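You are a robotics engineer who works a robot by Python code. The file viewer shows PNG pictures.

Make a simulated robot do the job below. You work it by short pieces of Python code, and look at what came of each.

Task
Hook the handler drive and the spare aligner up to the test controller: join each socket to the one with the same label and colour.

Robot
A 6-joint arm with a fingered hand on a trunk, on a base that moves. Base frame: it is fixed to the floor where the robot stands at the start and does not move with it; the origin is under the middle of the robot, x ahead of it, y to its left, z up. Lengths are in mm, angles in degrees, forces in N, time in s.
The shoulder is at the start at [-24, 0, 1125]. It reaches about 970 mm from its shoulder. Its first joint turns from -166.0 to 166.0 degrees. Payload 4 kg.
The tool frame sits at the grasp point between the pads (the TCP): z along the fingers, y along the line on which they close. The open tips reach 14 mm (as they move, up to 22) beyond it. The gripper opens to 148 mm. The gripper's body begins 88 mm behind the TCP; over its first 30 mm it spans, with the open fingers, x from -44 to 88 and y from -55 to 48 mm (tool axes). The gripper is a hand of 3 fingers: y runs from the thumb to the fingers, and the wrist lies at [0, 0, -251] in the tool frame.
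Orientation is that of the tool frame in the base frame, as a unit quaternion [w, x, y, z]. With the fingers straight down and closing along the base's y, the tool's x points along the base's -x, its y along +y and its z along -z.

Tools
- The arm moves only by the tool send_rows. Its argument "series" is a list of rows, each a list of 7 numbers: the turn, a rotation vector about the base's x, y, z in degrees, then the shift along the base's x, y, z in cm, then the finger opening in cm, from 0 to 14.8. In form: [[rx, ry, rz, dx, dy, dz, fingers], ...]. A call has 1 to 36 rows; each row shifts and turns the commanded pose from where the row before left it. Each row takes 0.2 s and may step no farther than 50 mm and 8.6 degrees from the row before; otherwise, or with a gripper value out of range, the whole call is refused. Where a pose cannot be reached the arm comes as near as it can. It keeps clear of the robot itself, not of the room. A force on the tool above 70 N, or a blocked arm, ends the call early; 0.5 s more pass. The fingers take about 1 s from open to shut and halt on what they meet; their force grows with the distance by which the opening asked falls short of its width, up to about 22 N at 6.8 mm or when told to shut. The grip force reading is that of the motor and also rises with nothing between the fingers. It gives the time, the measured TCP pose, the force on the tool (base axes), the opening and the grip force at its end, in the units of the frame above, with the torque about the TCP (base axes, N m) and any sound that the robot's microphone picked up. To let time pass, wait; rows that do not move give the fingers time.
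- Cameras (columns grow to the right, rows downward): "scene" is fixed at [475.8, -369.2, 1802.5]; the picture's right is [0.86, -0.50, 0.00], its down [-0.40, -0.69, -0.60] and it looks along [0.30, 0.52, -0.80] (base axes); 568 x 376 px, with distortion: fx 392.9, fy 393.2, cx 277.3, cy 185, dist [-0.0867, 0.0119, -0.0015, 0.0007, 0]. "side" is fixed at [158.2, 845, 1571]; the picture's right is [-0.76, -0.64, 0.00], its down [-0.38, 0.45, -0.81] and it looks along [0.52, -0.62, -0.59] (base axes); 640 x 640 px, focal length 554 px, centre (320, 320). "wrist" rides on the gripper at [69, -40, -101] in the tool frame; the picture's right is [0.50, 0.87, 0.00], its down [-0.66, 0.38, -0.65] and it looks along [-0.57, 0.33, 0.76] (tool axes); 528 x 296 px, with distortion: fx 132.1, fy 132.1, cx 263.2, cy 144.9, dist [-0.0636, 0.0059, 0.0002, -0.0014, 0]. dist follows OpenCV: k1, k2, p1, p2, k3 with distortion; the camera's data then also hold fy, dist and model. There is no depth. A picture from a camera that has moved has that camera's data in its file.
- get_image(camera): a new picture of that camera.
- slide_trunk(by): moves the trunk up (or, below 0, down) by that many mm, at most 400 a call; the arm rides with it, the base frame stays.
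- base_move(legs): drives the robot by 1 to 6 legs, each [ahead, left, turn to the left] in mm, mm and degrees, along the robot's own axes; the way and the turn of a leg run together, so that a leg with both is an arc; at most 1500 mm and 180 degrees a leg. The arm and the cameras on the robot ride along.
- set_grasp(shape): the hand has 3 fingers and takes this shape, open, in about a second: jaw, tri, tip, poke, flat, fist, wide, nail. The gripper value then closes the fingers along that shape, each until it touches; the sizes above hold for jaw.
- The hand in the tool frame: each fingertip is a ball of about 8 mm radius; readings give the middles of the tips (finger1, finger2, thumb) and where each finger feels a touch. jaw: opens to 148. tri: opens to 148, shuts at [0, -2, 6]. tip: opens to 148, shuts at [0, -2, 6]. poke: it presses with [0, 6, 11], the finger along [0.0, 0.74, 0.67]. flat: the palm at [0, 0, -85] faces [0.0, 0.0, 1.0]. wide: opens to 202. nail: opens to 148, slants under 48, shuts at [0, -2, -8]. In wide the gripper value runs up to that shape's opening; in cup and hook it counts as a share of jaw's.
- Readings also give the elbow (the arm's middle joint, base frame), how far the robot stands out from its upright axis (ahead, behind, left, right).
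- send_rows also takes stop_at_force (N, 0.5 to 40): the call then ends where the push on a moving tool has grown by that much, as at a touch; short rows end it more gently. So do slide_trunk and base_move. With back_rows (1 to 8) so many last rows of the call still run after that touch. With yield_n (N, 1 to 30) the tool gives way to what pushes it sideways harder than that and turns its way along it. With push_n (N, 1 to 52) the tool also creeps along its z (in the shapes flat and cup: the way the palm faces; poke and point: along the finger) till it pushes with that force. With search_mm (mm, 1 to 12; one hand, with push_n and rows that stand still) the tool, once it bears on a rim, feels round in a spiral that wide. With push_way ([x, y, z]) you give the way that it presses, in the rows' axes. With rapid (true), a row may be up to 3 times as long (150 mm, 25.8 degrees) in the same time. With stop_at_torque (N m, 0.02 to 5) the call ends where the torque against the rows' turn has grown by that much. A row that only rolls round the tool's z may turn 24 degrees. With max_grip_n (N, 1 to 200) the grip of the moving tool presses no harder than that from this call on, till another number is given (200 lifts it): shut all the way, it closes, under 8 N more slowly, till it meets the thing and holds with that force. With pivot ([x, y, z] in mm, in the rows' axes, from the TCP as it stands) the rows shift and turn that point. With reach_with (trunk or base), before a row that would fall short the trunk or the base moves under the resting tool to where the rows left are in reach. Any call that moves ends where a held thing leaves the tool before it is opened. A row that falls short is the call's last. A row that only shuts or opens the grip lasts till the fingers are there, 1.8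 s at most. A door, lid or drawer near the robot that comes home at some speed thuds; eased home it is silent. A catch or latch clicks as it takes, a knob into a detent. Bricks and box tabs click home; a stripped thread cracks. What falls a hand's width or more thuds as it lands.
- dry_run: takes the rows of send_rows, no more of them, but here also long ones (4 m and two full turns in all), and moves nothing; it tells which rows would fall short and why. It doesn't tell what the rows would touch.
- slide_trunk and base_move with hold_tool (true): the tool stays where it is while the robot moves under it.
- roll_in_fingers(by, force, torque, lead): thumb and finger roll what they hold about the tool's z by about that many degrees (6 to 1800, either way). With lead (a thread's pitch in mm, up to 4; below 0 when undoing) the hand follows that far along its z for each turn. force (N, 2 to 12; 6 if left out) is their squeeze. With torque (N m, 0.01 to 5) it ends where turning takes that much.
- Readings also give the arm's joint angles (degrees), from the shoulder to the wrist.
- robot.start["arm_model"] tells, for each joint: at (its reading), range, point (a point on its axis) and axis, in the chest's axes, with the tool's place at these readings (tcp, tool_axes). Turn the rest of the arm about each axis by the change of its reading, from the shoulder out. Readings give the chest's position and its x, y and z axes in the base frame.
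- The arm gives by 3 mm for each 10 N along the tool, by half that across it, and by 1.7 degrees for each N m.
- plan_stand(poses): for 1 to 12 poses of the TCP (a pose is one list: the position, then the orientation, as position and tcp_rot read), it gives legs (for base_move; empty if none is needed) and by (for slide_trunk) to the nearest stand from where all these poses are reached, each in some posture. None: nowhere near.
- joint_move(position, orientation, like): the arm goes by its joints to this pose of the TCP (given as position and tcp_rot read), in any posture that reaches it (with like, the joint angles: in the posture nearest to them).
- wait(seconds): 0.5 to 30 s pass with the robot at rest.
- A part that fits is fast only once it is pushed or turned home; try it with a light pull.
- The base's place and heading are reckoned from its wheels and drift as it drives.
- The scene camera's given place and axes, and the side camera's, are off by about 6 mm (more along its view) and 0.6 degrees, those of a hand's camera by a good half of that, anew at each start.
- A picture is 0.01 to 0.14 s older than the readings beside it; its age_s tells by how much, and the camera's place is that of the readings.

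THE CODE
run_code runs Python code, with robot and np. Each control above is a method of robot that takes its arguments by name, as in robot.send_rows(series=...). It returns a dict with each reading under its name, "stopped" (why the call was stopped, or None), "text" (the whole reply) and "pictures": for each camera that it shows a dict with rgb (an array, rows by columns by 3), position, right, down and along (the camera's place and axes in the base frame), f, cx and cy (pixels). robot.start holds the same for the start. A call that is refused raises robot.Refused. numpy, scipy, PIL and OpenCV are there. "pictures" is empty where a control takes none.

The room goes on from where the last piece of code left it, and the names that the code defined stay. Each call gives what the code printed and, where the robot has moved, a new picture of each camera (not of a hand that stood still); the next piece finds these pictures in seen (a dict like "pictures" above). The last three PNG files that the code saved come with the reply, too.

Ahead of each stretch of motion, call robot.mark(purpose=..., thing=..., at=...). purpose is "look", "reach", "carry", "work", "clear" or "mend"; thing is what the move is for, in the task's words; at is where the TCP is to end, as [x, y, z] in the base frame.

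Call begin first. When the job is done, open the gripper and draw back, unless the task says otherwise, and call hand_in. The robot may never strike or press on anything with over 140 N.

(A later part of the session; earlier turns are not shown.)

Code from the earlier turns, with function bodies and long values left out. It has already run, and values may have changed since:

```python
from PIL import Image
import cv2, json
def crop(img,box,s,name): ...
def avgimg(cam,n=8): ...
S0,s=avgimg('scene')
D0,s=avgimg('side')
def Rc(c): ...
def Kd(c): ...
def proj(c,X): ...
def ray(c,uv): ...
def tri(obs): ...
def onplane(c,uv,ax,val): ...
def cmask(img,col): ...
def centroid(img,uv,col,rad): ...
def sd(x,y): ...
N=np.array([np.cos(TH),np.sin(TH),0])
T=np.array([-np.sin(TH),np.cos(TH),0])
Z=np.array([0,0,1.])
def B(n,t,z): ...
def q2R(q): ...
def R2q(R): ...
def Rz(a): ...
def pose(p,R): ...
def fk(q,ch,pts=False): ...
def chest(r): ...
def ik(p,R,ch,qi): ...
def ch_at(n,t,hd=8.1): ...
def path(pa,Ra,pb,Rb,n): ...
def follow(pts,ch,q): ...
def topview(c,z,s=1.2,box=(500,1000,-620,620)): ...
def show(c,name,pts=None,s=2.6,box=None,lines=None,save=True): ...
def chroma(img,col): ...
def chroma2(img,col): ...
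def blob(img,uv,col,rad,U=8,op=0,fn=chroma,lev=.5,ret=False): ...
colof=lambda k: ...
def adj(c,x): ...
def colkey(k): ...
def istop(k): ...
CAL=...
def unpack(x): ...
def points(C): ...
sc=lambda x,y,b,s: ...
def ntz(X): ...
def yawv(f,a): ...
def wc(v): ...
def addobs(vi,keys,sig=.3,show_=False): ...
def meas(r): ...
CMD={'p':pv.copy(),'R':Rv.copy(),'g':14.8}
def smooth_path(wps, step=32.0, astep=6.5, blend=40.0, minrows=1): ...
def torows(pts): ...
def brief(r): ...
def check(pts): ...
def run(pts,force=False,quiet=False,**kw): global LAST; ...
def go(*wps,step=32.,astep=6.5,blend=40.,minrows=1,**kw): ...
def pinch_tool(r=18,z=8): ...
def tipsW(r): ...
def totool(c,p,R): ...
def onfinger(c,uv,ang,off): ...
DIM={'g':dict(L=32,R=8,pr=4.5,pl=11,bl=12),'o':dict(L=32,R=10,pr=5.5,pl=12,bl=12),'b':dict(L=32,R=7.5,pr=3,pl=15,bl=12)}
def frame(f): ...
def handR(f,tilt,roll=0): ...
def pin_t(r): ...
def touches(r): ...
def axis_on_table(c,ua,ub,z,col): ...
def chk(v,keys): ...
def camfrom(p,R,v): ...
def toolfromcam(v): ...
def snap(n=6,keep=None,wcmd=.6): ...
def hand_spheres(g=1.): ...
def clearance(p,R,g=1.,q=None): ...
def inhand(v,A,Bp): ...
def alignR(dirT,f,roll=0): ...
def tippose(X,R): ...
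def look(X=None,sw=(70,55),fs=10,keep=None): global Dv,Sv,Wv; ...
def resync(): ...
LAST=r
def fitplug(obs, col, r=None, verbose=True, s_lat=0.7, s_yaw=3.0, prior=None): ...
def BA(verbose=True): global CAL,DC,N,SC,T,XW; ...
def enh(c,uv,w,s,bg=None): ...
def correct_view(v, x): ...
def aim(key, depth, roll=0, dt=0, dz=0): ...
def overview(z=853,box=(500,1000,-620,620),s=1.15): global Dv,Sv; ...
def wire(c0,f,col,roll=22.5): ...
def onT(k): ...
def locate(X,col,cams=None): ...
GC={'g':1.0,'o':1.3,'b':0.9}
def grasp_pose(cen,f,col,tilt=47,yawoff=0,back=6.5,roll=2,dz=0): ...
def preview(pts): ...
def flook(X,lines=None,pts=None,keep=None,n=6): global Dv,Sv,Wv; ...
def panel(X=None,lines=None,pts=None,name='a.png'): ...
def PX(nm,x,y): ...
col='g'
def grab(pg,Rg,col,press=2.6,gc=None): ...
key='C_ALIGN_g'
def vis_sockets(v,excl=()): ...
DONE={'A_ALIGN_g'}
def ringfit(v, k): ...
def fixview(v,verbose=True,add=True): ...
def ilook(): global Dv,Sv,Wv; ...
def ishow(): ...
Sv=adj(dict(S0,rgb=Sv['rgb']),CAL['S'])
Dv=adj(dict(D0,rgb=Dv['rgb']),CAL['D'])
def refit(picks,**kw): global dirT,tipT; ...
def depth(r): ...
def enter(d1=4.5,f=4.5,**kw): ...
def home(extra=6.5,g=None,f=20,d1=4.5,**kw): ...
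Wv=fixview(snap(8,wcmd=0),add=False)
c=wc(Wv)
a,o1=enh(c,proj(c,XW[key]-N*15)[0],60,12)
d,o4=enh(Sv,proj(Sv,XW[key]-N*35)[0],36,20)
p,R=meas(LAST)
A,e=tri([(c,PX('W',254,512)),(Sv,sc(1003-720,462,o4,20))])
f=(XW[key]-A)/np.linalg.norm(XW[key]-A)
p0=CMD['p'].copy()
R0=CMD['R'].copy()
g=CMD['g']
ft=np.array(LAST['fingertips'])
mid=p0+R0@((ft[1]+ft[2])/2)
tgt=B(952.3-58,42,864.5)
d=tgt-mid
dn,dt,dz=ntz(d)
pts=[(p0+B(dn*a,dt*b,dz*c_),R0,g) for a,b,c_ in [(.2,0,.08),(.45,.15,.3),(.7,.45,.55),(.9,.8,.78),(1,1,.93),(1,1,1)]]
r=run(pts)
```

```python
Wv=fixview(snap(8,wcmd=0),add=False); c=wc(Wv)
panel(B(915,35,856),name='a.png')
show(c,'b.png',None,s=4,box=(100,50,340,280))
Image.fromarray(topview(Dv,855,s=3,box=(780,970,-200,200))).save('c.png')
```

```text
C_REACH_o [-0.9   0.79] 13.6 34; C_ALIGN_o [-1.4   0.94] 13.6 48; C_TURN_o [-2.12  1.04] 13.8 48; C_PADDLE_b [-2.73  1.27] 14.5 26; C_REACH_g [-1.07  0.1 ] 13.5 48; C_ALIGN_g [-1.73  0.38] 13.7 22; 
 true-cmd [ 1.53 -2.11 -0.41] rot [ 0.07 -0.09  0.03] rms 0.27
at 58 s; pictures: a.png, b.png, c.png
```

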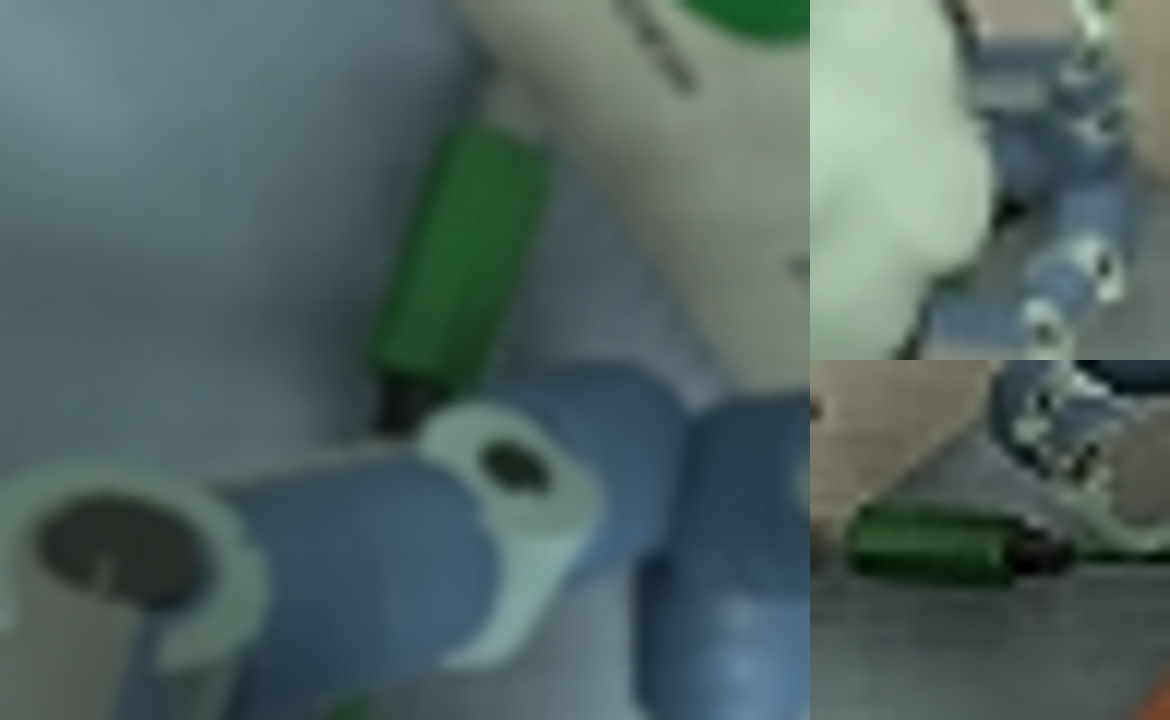

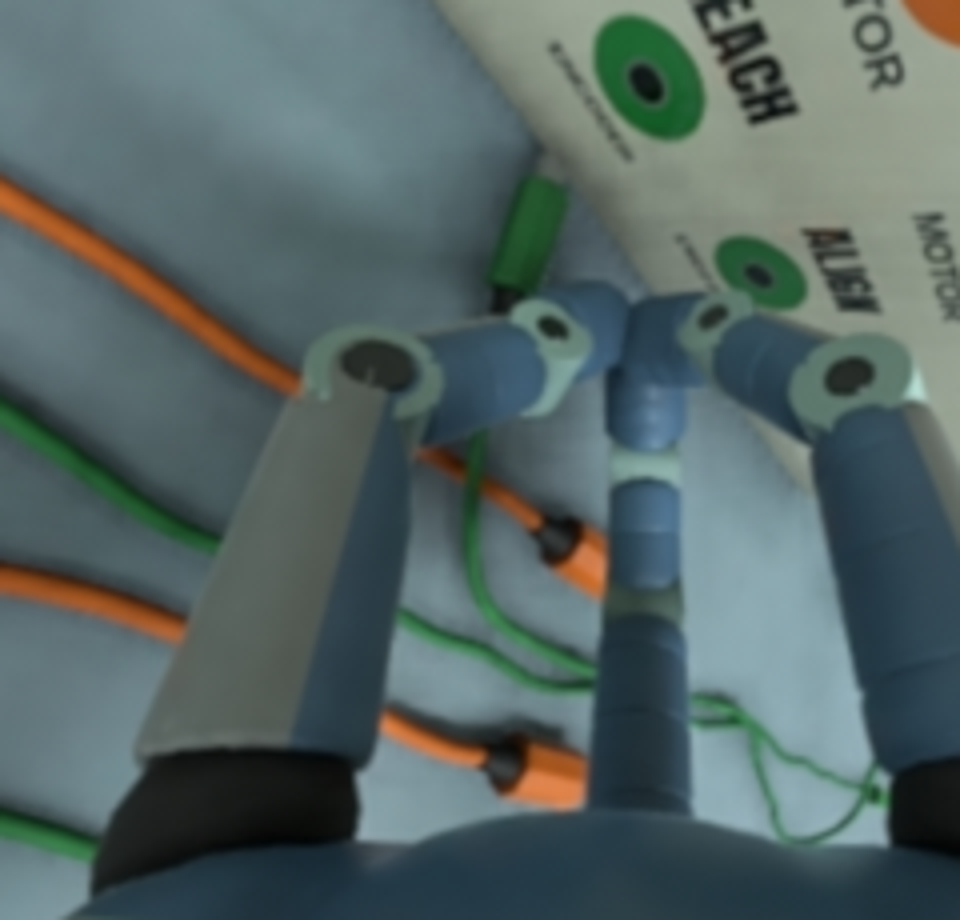

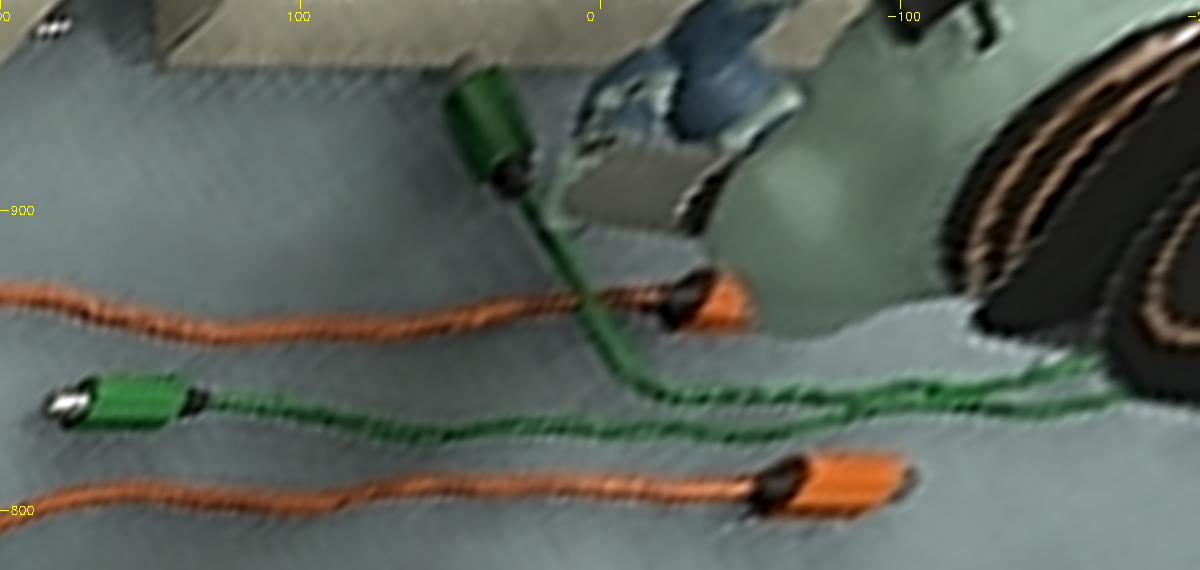

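```python
CMD['p'],CMD['R']=Wv['p'].copy(),Wv['R'].copy(); Wv['pc'],Wv['Rcmd']=CMD['p'].copy(),CMD['R'].copy()
for z in (856,857.5):
    print([ntz(onplane(c,PX('W',*u),2,z)) for u in [(422,372),(497,150),(515,88)]],[ntz(onplane(Dv,PX('D',*u),2,z)) for u in [(1075,557),(1010,553),(855,542)]])
A=onplane(c,PX('W',422,372),2,856.7); Bp=onplane(c,PX('W',515,88),2,856.7); fp=(Bp-A)/np.linalg.norm(Bp-A); cen=A+fp*15
print(ntz(cen),np.degrees(np.arctan2(fp@T,fp@N)))
panel(B(915,35,856),lines=wire(cen,fp,'g'))
pg,Rg=grasp_pose(cen,fp,'g',tilt=55,back=6.5); print(clearance(pg,Rg,2.3),ntz(pg-CMD['p']))
```

```text
[array([915.34,  33.65, 856.  ]), array([941.39,  44.2 , 856.  ]), array([948.59,  47.53, 856.  ])] [array([903.61,  27.72, 856.  ]), array([914.57,  33.15, 856.  ]), array([941.08,  45.77, 856.  ])]
[array([914.79,  34.18, 857.5 ]), array([940.53,  44.61, 857.5 ]), array([947.65,  47.91, 857.5 ])] [array([902.27,  29.38, 857.5 ]), array([913.2,  34.8, 857.5]), array([939.66,  47.4 , 857.5 ])]
[928.92  39.68 856.7 ] 22.666218686394398
((3.9, 'C', 5), (-0.2, 9)) [ 10.77  23.8  -23.47]
at 58 s; pictures: a.png
```

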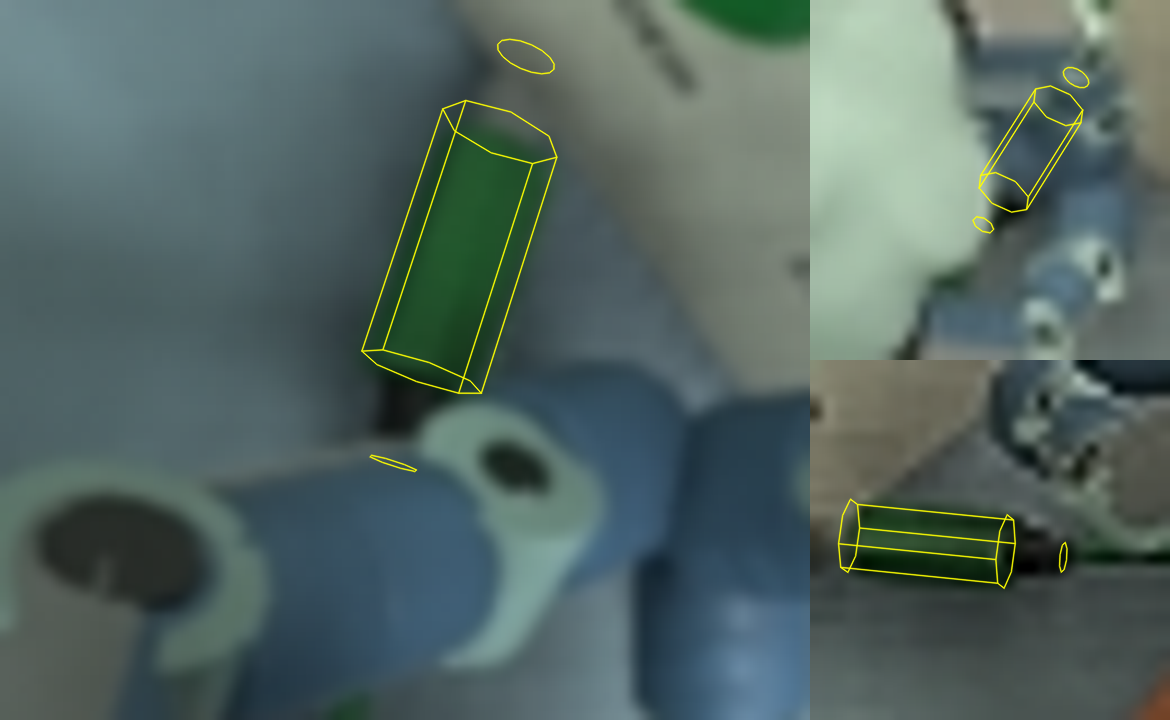

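```python
DIM['g'].update(L=28.5,bl=12); cen=B(927.8,39.3,856.3); fp=yawv(N,23.5)
pg,Rg=grasp_pose(cen,fp,'g',tilt=55,back=5.3); print(clearance(pg,Rg,2.3))
robot.mark(purpose='mend',thing='green lead, left plug',at=list(map(float,pg)))
r=run(smooth_path([(pg+Z*17,Rg,2.3)],step=12,astep=6)+[(pg+Z*17,Rg,2.3)],quiet=True)
def grab(pg,Rg,col,press=5.5,gc=None):
    go_,gc=CMD['g'],gc or GC[col]
    h=CMD['p']-pg
    pts=[(pg+h*s,Rg,go_) for s in (.62,.28,.06)]+[(pg-Z*1.6,Rg,go_),(pg-Z*3.2,Rg,gc),(pg-Z*4.4,Rg,gc),(pg-Z*press,Rg,gc),(pg-Z*press,Rg,gc)]
    r=run(pts,max_grip_n=7); ft=np.array(r['fingertips']); print('tips',ntz(tipsW(r)).ravel(),'pinch dist',np.linalg.norm(ft[1]-ft[2]).round(1)); return r
r=grab(pg,Rg,col); flook(cen,lines=wire(cen,fp,col))
```

```text
((4.0, 'C', 5), (-0.2, 9))
t 61.4 ntz [922.42  37.58 868.2 ] err [-0.01  0.97  2.98] [-0.01 -0.08 -0.15] F [-0.24  1.95  3.7 ] M [0.05, 0.02, -0.01] gap 16.0 7.3 q [-0.1, 43.2, 0.0, 113.5, -40.2, -42.5, 74.7] 
  tips [[7.9, 3.5, 1.8], [-12.3, 8.8, 5.5], [-0.1, -14.3, 4.8]] ['touch: [-, [-9.8, 4.2, 4.7], [-2.5, -11.1, 7.9]]', "joints allow a turn about the tool's z of: [90.0, -240.0]"] stopped: None
tips [928.01  40.77 874.24 928.61  25.57 859.46 917.22  49.08 859.94] pinch dist 26.1
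at 61 s; pictures: scene, wrist, side, a.png
```

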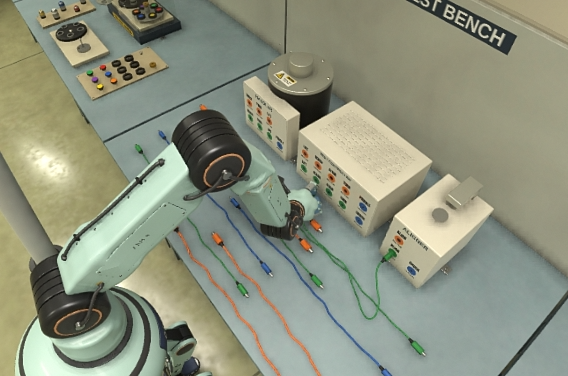

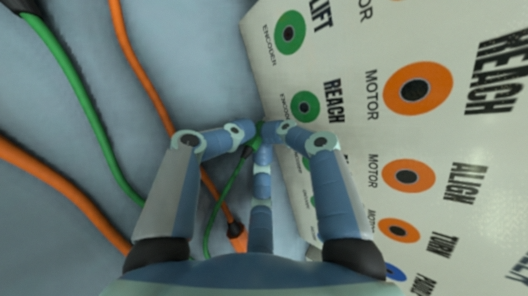

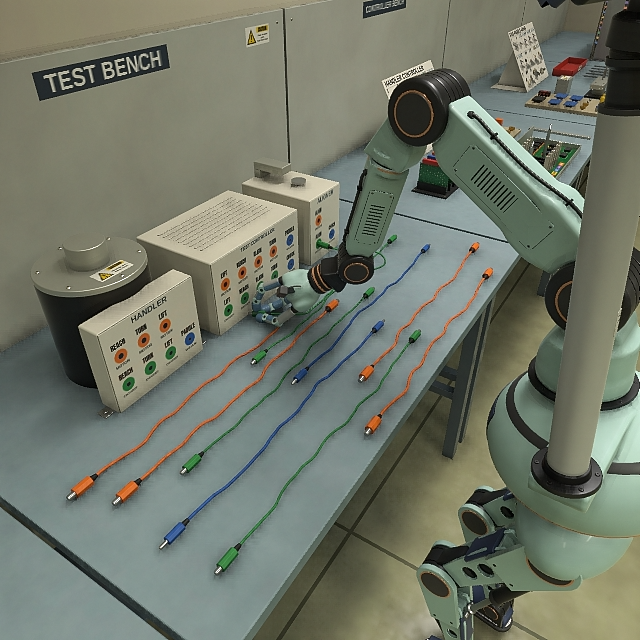

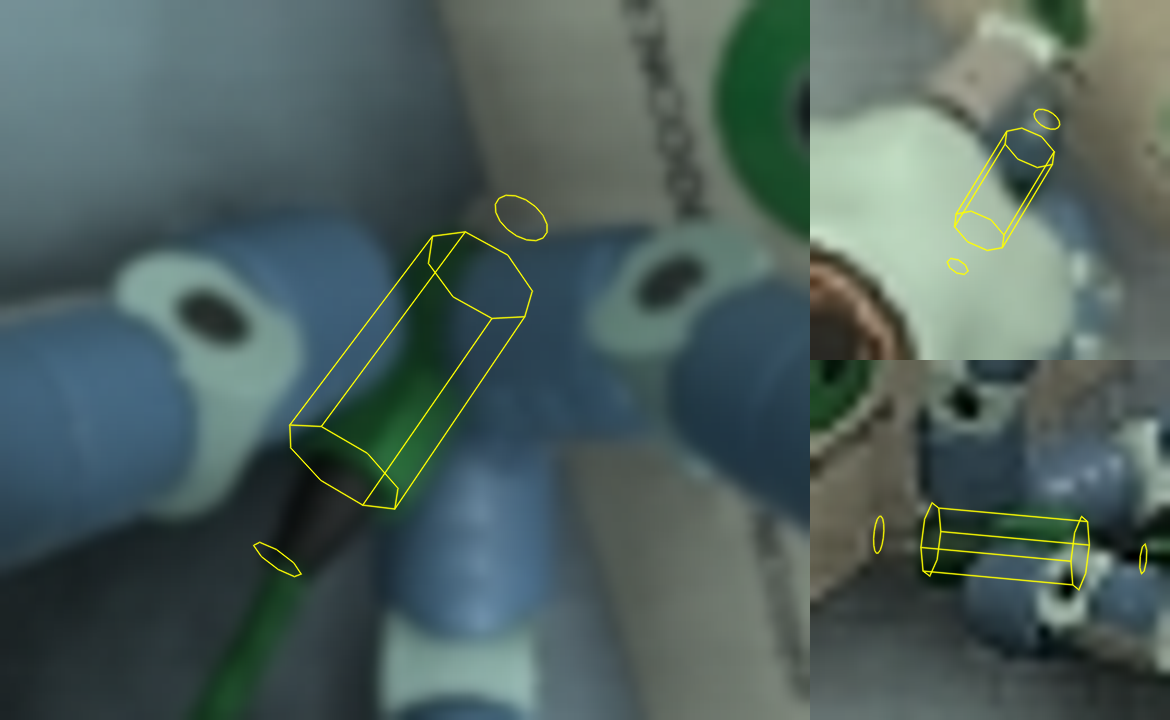

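```python
p0=CMD['p'].copy(); g=CMD['g']
r=run([(p0-Z*1.5,Rg,g),(p0-Z*2.5,Rg,g),(p0-Z*2.5,Rg,g)])
print(ntz(tipsW(r)).ravel()); Wv=fixview(snap(6,wcmd=0),add=False); print('tool z',Wv['p'][2],'tips',ntz(Wv['p']+np.array(r['fingertips'])@Wv['R'].T).ravel())
```

```text
t 62.2 ntz [922.48  38.07 866.4 ] err [0.05 1.47 3.68] [ 0.09 -0.31 -0.1 ] F [0.27 1.28 7.3 ] M [0.08, 0.0, 0.02] gap 15.3 7.2 q [-0.1, 43.3, 0.0, 113.6, -40.1, -42.7, 74.6] 
  tips [[6.0, 4.5, 1.7], [-12.3, 8.8, 5.5], [0.2, -13.7, 4.9]] ['touch: [[2.1, 4.0, 8.4], [-10.5, 4.5, 5.3], [-3.0, -11.6, 8.7]]', "joints allow a turn about the tool's z of: [90.0, -240.0]"] stopped: None
[928.08  39.33 871.52 928.73  26.08 857.67 917.83  49.39 858.53]
C_REACH_o [ 0.04 -0.48] 13.5 48; C_ALIGN_o [ 0.08 -0.35] 13.5 48; C_TURN_o [ 0.02 -0.22] 13.5 44; C_PADDLE_b [-0.23 -0.78] 14.0 25; C_LIFT_g [-0.17 -0.7 ] 13.4 41; C_REACH_g [-0.03 -0.51] 13.3 34; 
 true-cmd [-0.16  1.13  2.54] rot [ 0.06 -0.02  0.08] rms 0.92
tool z 865.2639445325386 tips [927.86  38.98 870.39 928.53  25.8  856.47 917.59  49.08 857.45]
at 62 s; pictures: scene, wrist, side
```

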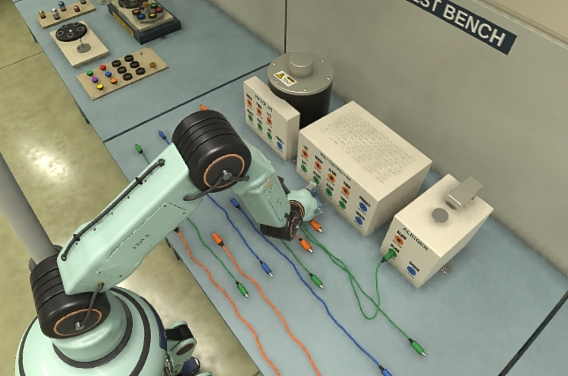

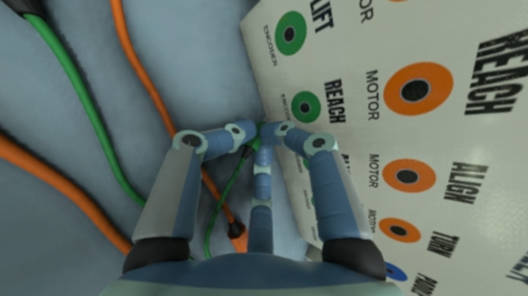

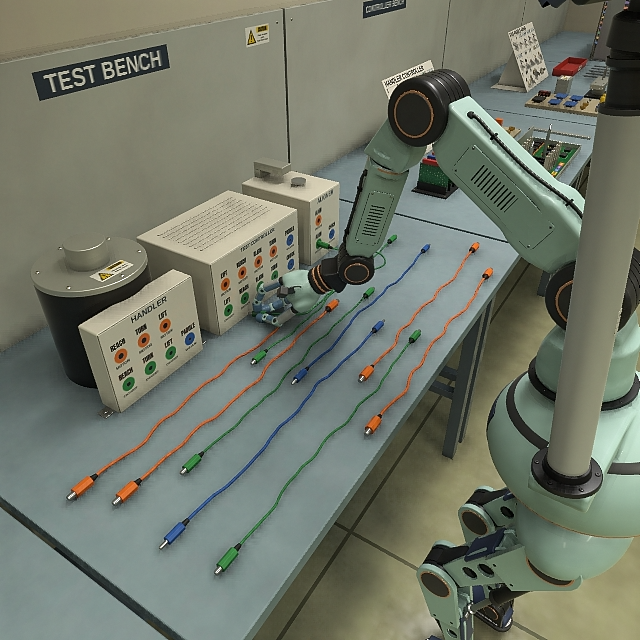

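```python
p0=CMD['p'].copy(); g=CMD['g']
robot.mark(purpose='carry',thing='green lead, left plug',at=list(map(float,XW[key]-N*20)))
# expected pose in the hand: as it lay on the bench
dirT=Rg.T@fp; ft=np.array(LAST['fingertips']); tipT=(ft[1]+ft[2])/2+Rg.T@(fp*29.5-Z*2.5)
Ri=alignR(dirT,N)
pts=[(p0+Z*4,Rg,g),(p0+Z*10-N*2,Rg,g)]; cm=dict(CMD); CMD['p']=pts[-1][0]
pts+=smooth_path([(p0+Z*30-N*12-T*12,alignR(dirT,yawv(N,14)),g),(tippose(XW[key]-N*14,Ri),Ri,g)],step=14,astep=5,blend=20); CMD.update(cm)
r=run(preview(pts),max_grip_n=9)
ilook()
```

```text
rows 9 ok True dq 8 qmin [ -6.  35. 113. -41. -42.  59.] qmax [  0.  43. 122.  -1. -40.  75.] box (7.4, 'C', 5) end ((20.5, 'C', 5), (40.0, 9)) table (-1.3, 9)
t 64.4 ntz [908.88   1.96 908.6 ] err [0.57 1.49 0.88] [-0.07  0.1  -0.04] F [-0.12 -0.89 -0.5 ] M [0.01, -0.01, -0.04] gap 15.9 4.0 q [-6.4, 34.8, 0.0, 122.4, -0.4, -39.7, 59.0] 
  tips [[9.8, 5.3, 3.1], [-13.5, 8.6, 5.6], [-0.1, -13.9, 5.1]] ['touch: [-, [-10.2, 3.4, 5.7], [-2.8, -9.3, 5.0]]', "joints allow a turn about the tool's z of: [110.0, -230.0]"] stopped: None
C_REACH_o [-0.93 -0.33] 13.4 32; C_ALIGN_o [-0.76 -0.17] 13.5 48; C_TURN_o [-0.76 -0.43] 13.9 27; C_REACH_g [-1.09 -0.28] 13.3 48; C_ALIGN_g [-1.16 -0.02] 13.6 29; 
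 true-cmd [0.2  0.67 0.61] rot [ 0.05 -0.03  0.04] rms 0.54
tip-socket [-13.8    0.72   0.6 ] dir [ 1.  0. -0.]
at 64 s; pictures: scene, wrist, side, a.png, b.png
```

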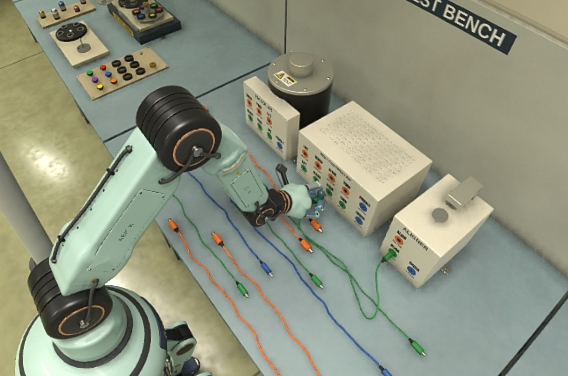

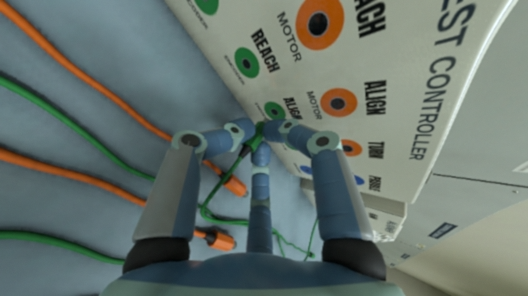

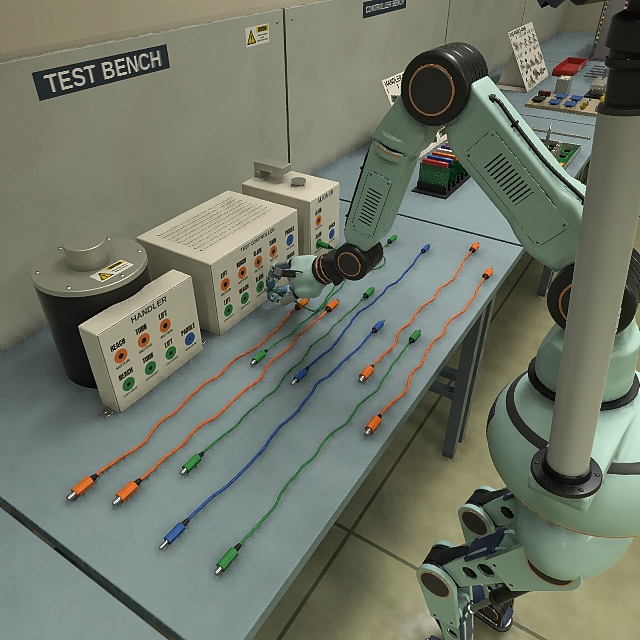

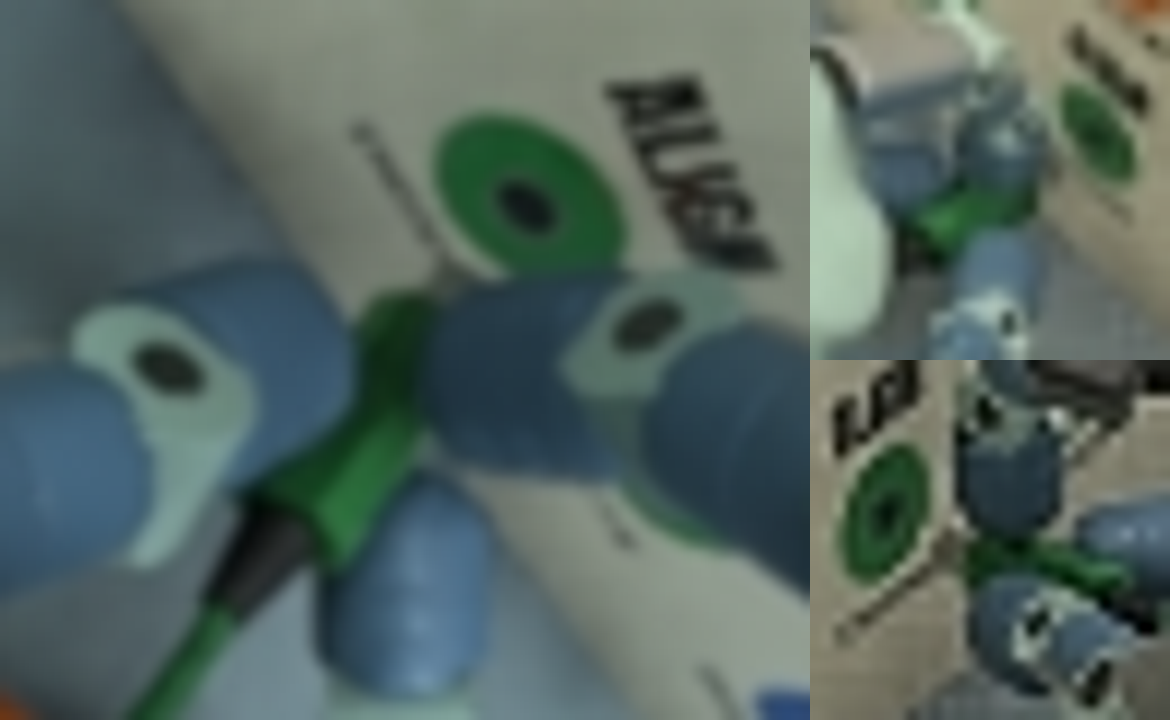

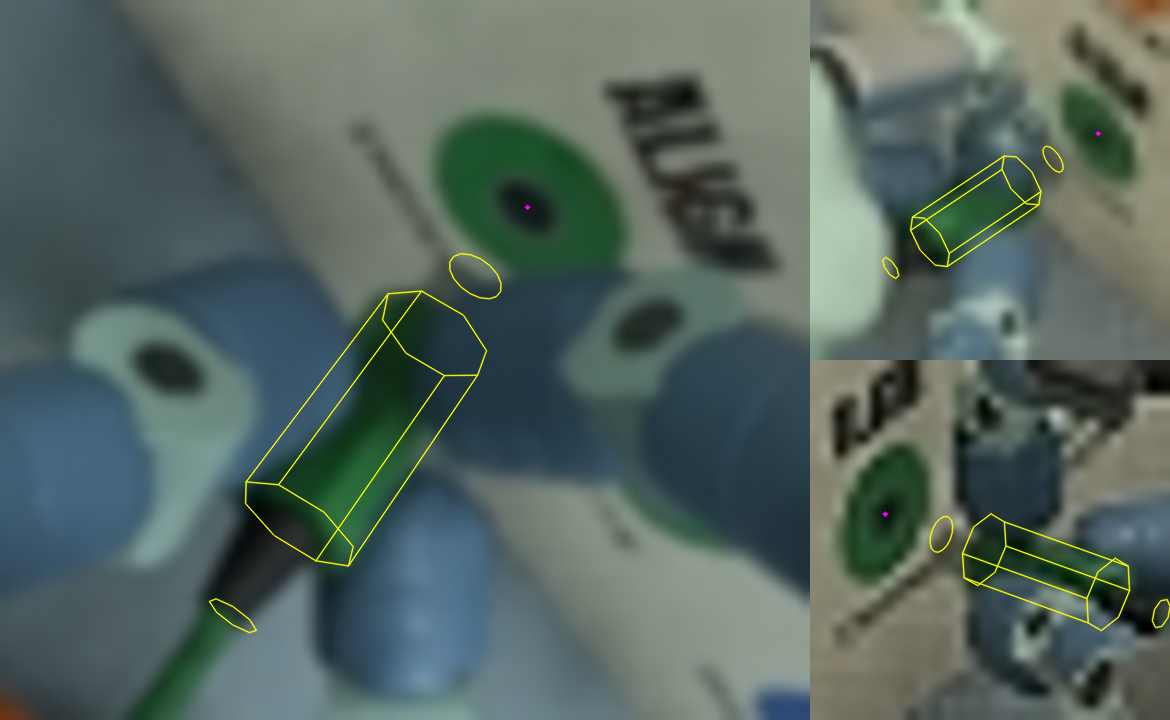

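```python
def P(lst): return [(a,s,PX(a,x,y),sg) for a,s,x,y,sg in lst]
picks=P([('W',50.5,222,608,.4),('W',38.5,287,520,.6),('W',10,418,335,.7),('W',0,460,285,.5),('S',0,1050,172,.5),('S',38.5,927,240,.5),('S',50.5,893,266,.6),('D',0,945,545,.4),('D',10,977,557,.5)])
refit(picks); ishow()
tw=Wv['p']+Wv['R']@tipT
a,o1=enh(wc(Wv),proj(wc(Wv),tw)[0],24,20); c_,o3=enh(Dv,proj(Dv,tw)[0],16,30,D0); d,o4=enh(Sv,proj(Sv,tw)[0],16,30,S0)
for im,o,s,cc in((a,o1,20,wc(Wv)),(c_,o3,30,Dv),(d,o4,30,Sv)):
    u=(proj(cc,tw)[0]-o+.5)*s; cv2.circle(im,(int(u[0]),int(u[1])),3,(255,0,255),-1)
Image.fromarray(np.hstack([a,d,c_])).save('a.png')
```

```text
tip [ 4.28  4.57 32.53] tilt 57.5 yaw 2.0 pinch behind tip 30.0 lat 0.3 up 3.5 res [ 0.2 -0.   0.1 -0.2  0.2  0.5 -0.  -0.5  0.6 -0.6  0.1  0.5 -0.7  0.1 -0.1  0.   1.5  0.4  0.5  0.8  0.2] 
 world tip [938.59  -0.63 894.57] dir [ 1.   -0.03 -0.04]
tip-socket [-13.77  -0.11  -2.37]
tip-socket [-13.77  -0.11  -2.37] dir [ 1.   -0.03 -0.04]
at 64 s; pictures: b.png, a.png
```

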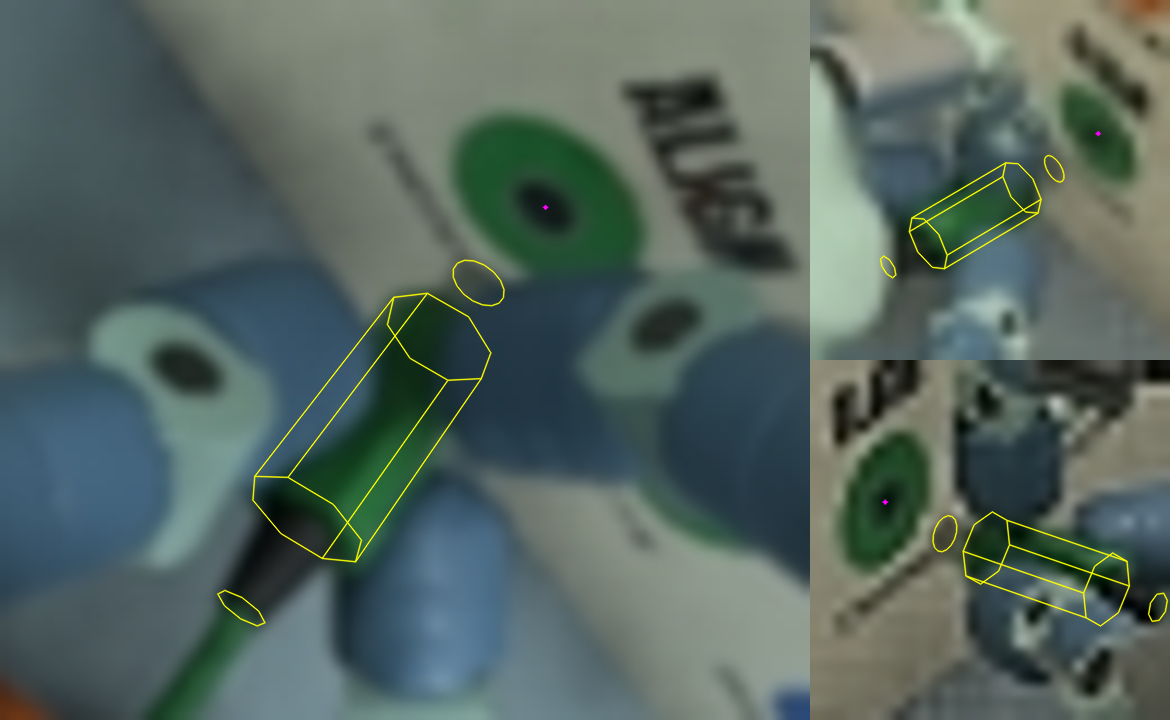

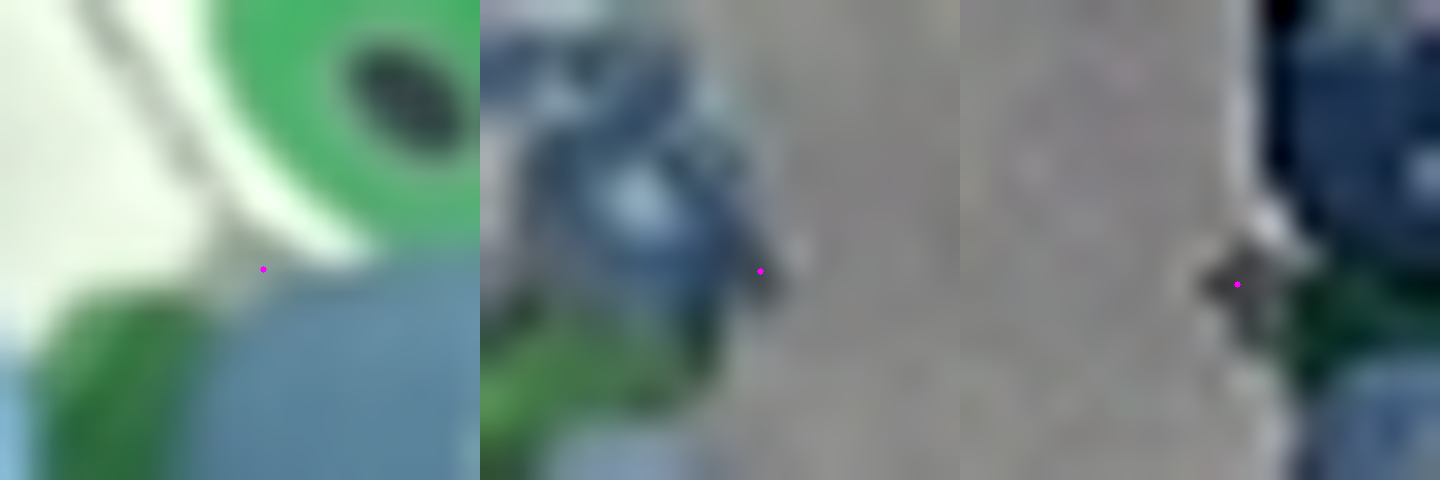

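```python
def enter(d1=4.,f=3.5,mg=None,**kw):
    g=CMD['g']; d0=(Wv['p']+Wv['R']@tipT-XW[key])@N
    ds=[d for d in (-9,-5,-2,0.2,2.2) if d>d0+2]+[d1,d1]
    robot.mark(purpose='work',thing='plug into '+key,at=list(map(float,aim(key,DIM[col]['pl'])[0])))
    r=run([aim(key,d,**kw)+(g,) for d in ds],stop_at_force=f,quiet=True,**({'max_grip_n':mg} if mg else {}))
    if r['stopped']:
        p,R=meas(r); CMD['p']=CMD['p']+N*((p-CMD['p'])@N)
    print('entered?',depth(r),'F',ntz(r['contact_force']),'grip',r['grasp_force'],r['finger_gap'],r['fingertips']); return r
r=enter(mg=5)
Wv=fixview(snap(6),add=False); Sv=adj(avgimg('scene',2)[0],CAL['S']); Dv=adj(avgimg('side',2)[0],CAL['D']); ishow()
```

```text
entered? [3.11 0.1  1.44] F [-1.89 -0.55  0.1 ] grip 5.0 16.3 [[10.1, 5.3, 3.0], [-12.5, 7.0, 4.8], [-0.7, -14.8, 6.3]]
C_REACH_o [-0.1   0.45] 13.4 34; C_ALIGN_o [0.42 0.63] 13.3 37; C_REACH_g [-0.32  1.11] 13.2 48; C_CHUCK_b [0.5  3.41] 15.2 27; 
 true-cmd [-0.99  0.54  0.29] rot [ 0.07 -0.14  0.05] rms 1.75
tip-socket [ 2.79 -0.16 -0.34] dir [ 1. -0. -0.]
at 66 s; pictures: scene, wrist, side, a.png, b.png
```

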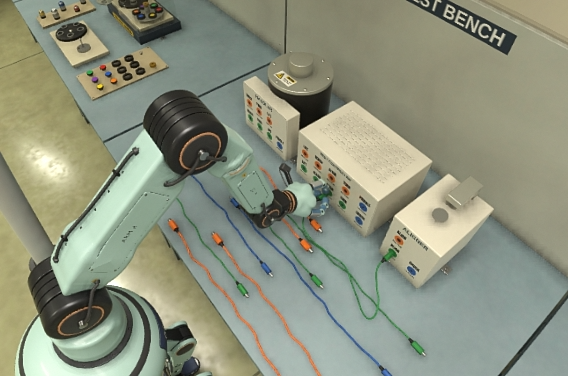

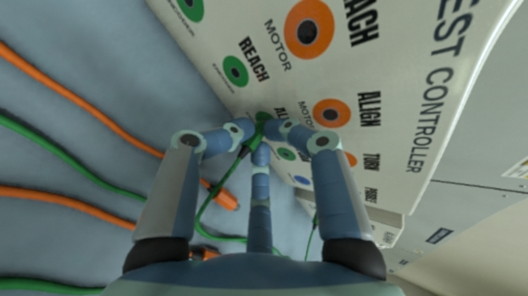

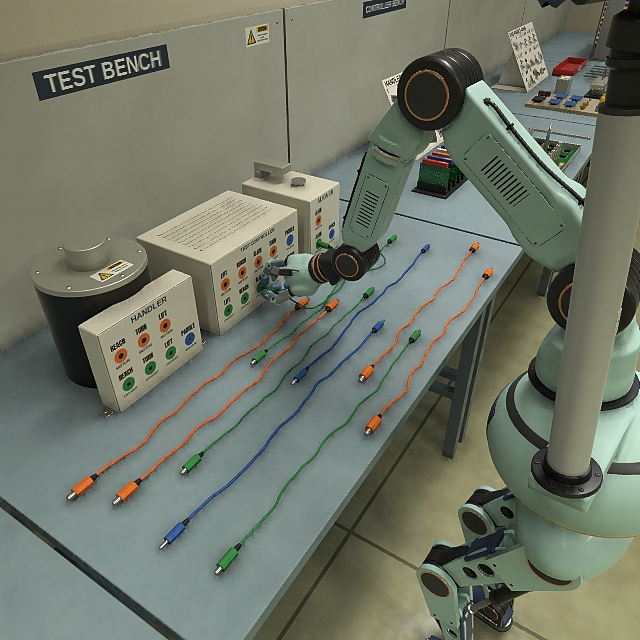

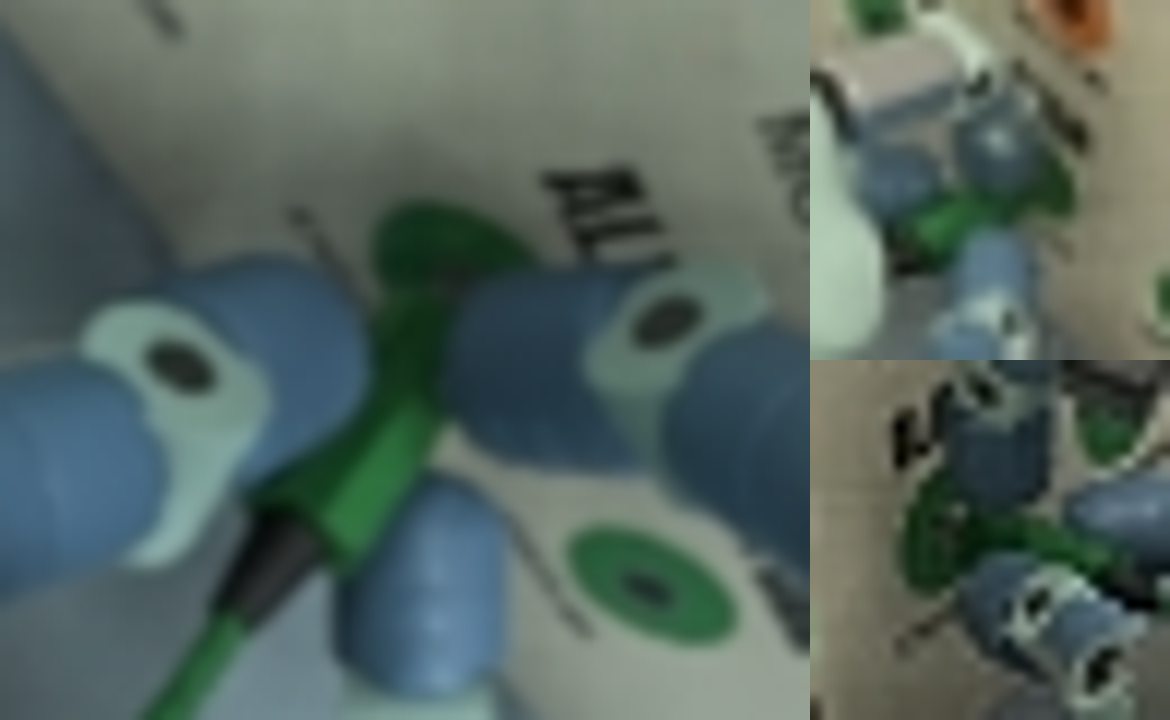

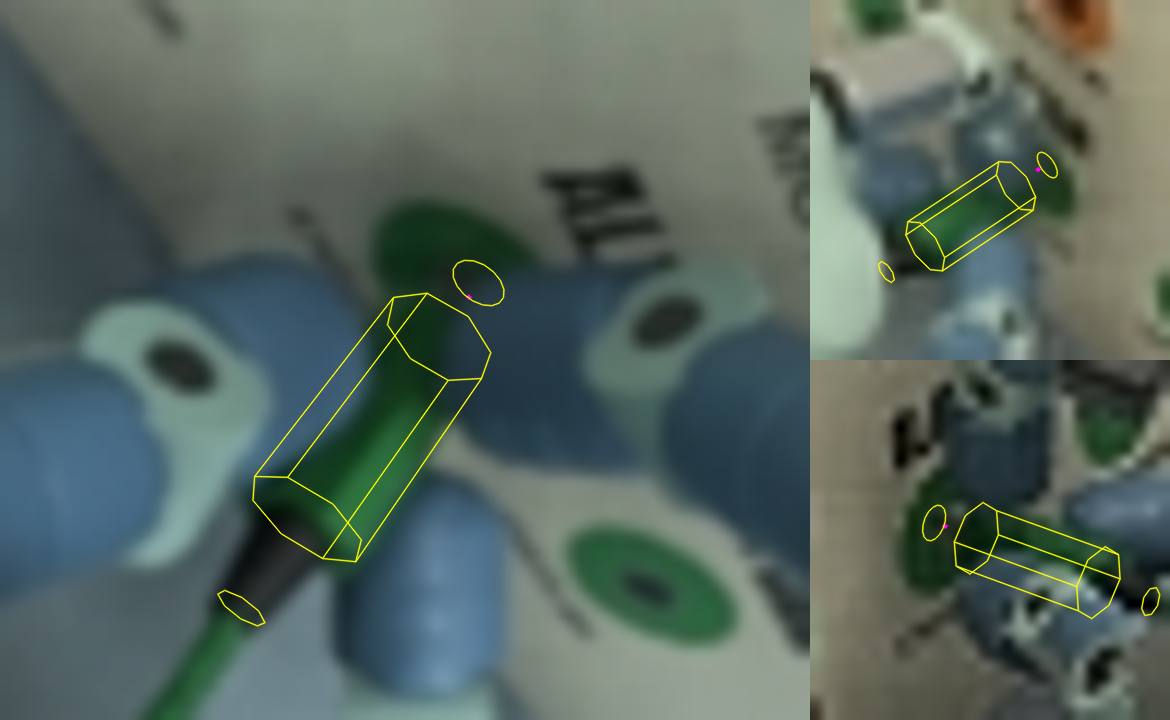

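```python
p0=CMD['p'].copy(); g=CMD['g']; R0=CMD['R']
r=run([(p0,R0,g),(p0,R0,g)]+[(p0+N*d-Z*min(.7,d*.15),R0,g) for d in (2,4,6,8,10,12.5)],stop_at_force=16,max_grip_n=10)
if r['stopped']:
    p,R=meas(r); CMD['p']=CMD['p']+N*((p-CMD['p'])@N)
print(depth(r))
Wv=fixview(snap(6),add=False); Sv=adj(avgimg('scene',2)[0],CAL['S']); Dv=adj(avgimg('side',2)[0],CAL['D']); 
tw=Wv['p']+Wv['R']@tipT; fw=Wv['R']@dirT; panel(tw-fw*15,lines=wire(XW[key]-N*14.25,N,col),pts=[XW[key]])
```

```text
t 68.3 ntz [935.12   1.27 910.6 ] err [-2.84  1.73  2.54] [ 0.01  0.34 -0.12] F [-8.91 -1.03  2.1 ] M [-0.04, 0.07, -0.01] gap 15.9 10.1 q [-5.5, 37.2, 0.0, 118.1, -4.1, -40.0, 60.6] 
  tips [[4.5, 3.5, 0.8], [-12.0, 7.4, 4.3], [0.2, -14.5, 4.9]] ['touch: [[0.9, 2.0, 8.0], [-10.1, 3.1, 4.3], [-3.6, -8.5, 5.3]]', "joints allow a turn about the tool's z of: [110.0, -230.0]", 'heard: snap'] stopped: None
[13.38  0.96  1.05]
C_REACH_o [-0.61  0.22] 13.1 35; C_ALIGN_o [1.07 0.44] 13.1 30; C_REACH_g [-0.84  2.02] 13.0 48; C_CHUCK_b [3.43 3.61] 15.2 23; 
 true-cmd [-3.4   1.04  0.81] rot [ 0.05 -0.14  0.07] rms 1.07
at 68 s; pictures: scene, wrist, side, a.png
```

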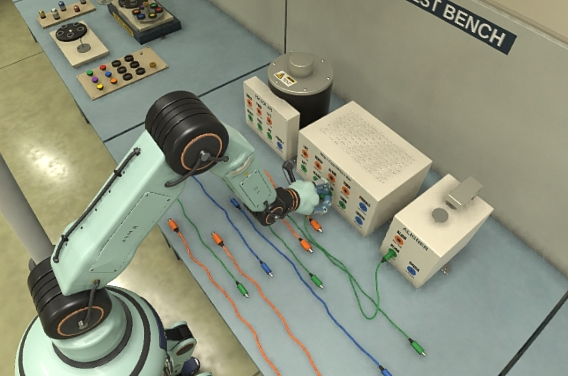

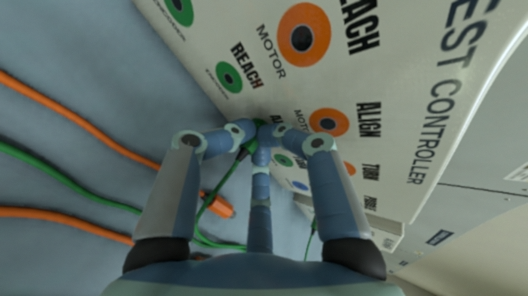

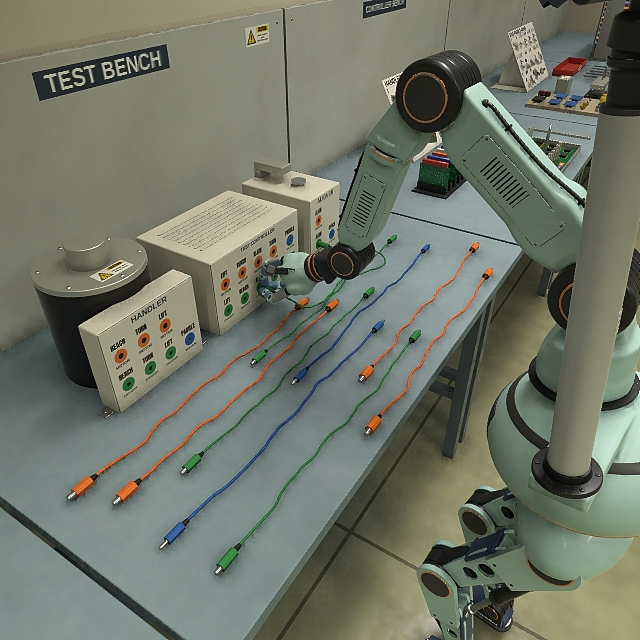

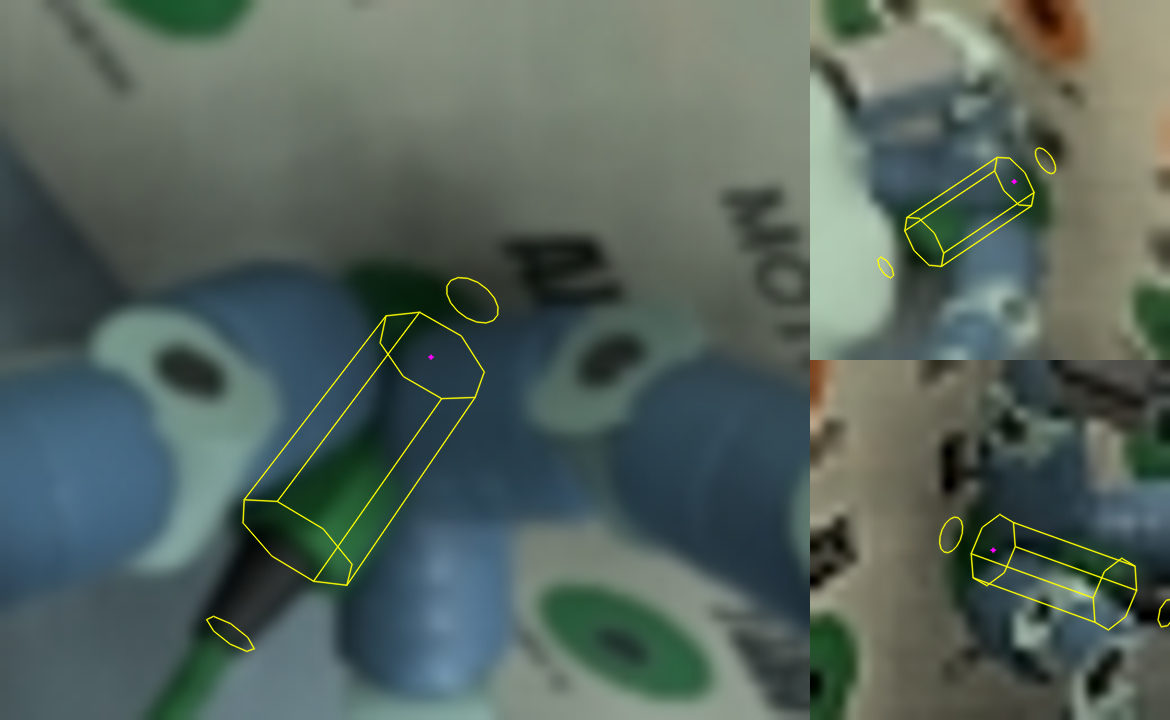

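```python
DONE.add(key)
def release(go_=2.3,back=4.5,side=0,up=64,out=60,rot=None):
    p0=CMD['p']-N*back; R0=CMD['R'].copy(); g=CMD['g']
    robot.mark(purpose='clear',thing='plug in '+key,at=list(map(float,p0-N*out+Z*up+T*side)))
    pts=[(p0,R0,g),(p0,R0,go_),(p0-N*2+Z*1,R0,go_),(p0-N*7+Z*9,R0,go_),(p0-N*18+Z*26,R0,go_)]
    return pts
def chain(pts,*wps,**kw):
    cm=dict(CMD); CMD['p'],CMD['R'],CMD['g']=pts[-1]
    try: more=smooth_path(list(wps),**kw)
    finally: CMD.update(cm)
    return pts+more
pts=release(go_=2.0)
pts=chain(pts,(B(860,75,985),handR(yawv(N,35),48),2.0),step=32)
r=run(pts)
overview(box=(700,980,-500,600),s=1.3); Wv=snap(); show(wc(Wv),'a.png',None,s=2.2);
```

```text
t 71.6 ntz [860.5   75.52 986.1 ] err [0.5  0.52 1.1 ] [-0.12 -0.33 -0.39] F [-0.34 -0.26  0.6 ] M [-0.04, -0.01, 0.02] gap 20.2 0.0 q [-2.1, 20.7, 0.0, 122.5, -69.8, -30.3, 97.4] 
  tips [[15.3, 9.1, 5.3], [-16.4, 8.9, 5.8], [0.5, -17.7, 5.7]] ["joints allow a turn about the tool's z of: [70.0, -270.0]"] stopped: None
at 72 s; pictures: scene, wrist, side, c.png, a.png
```

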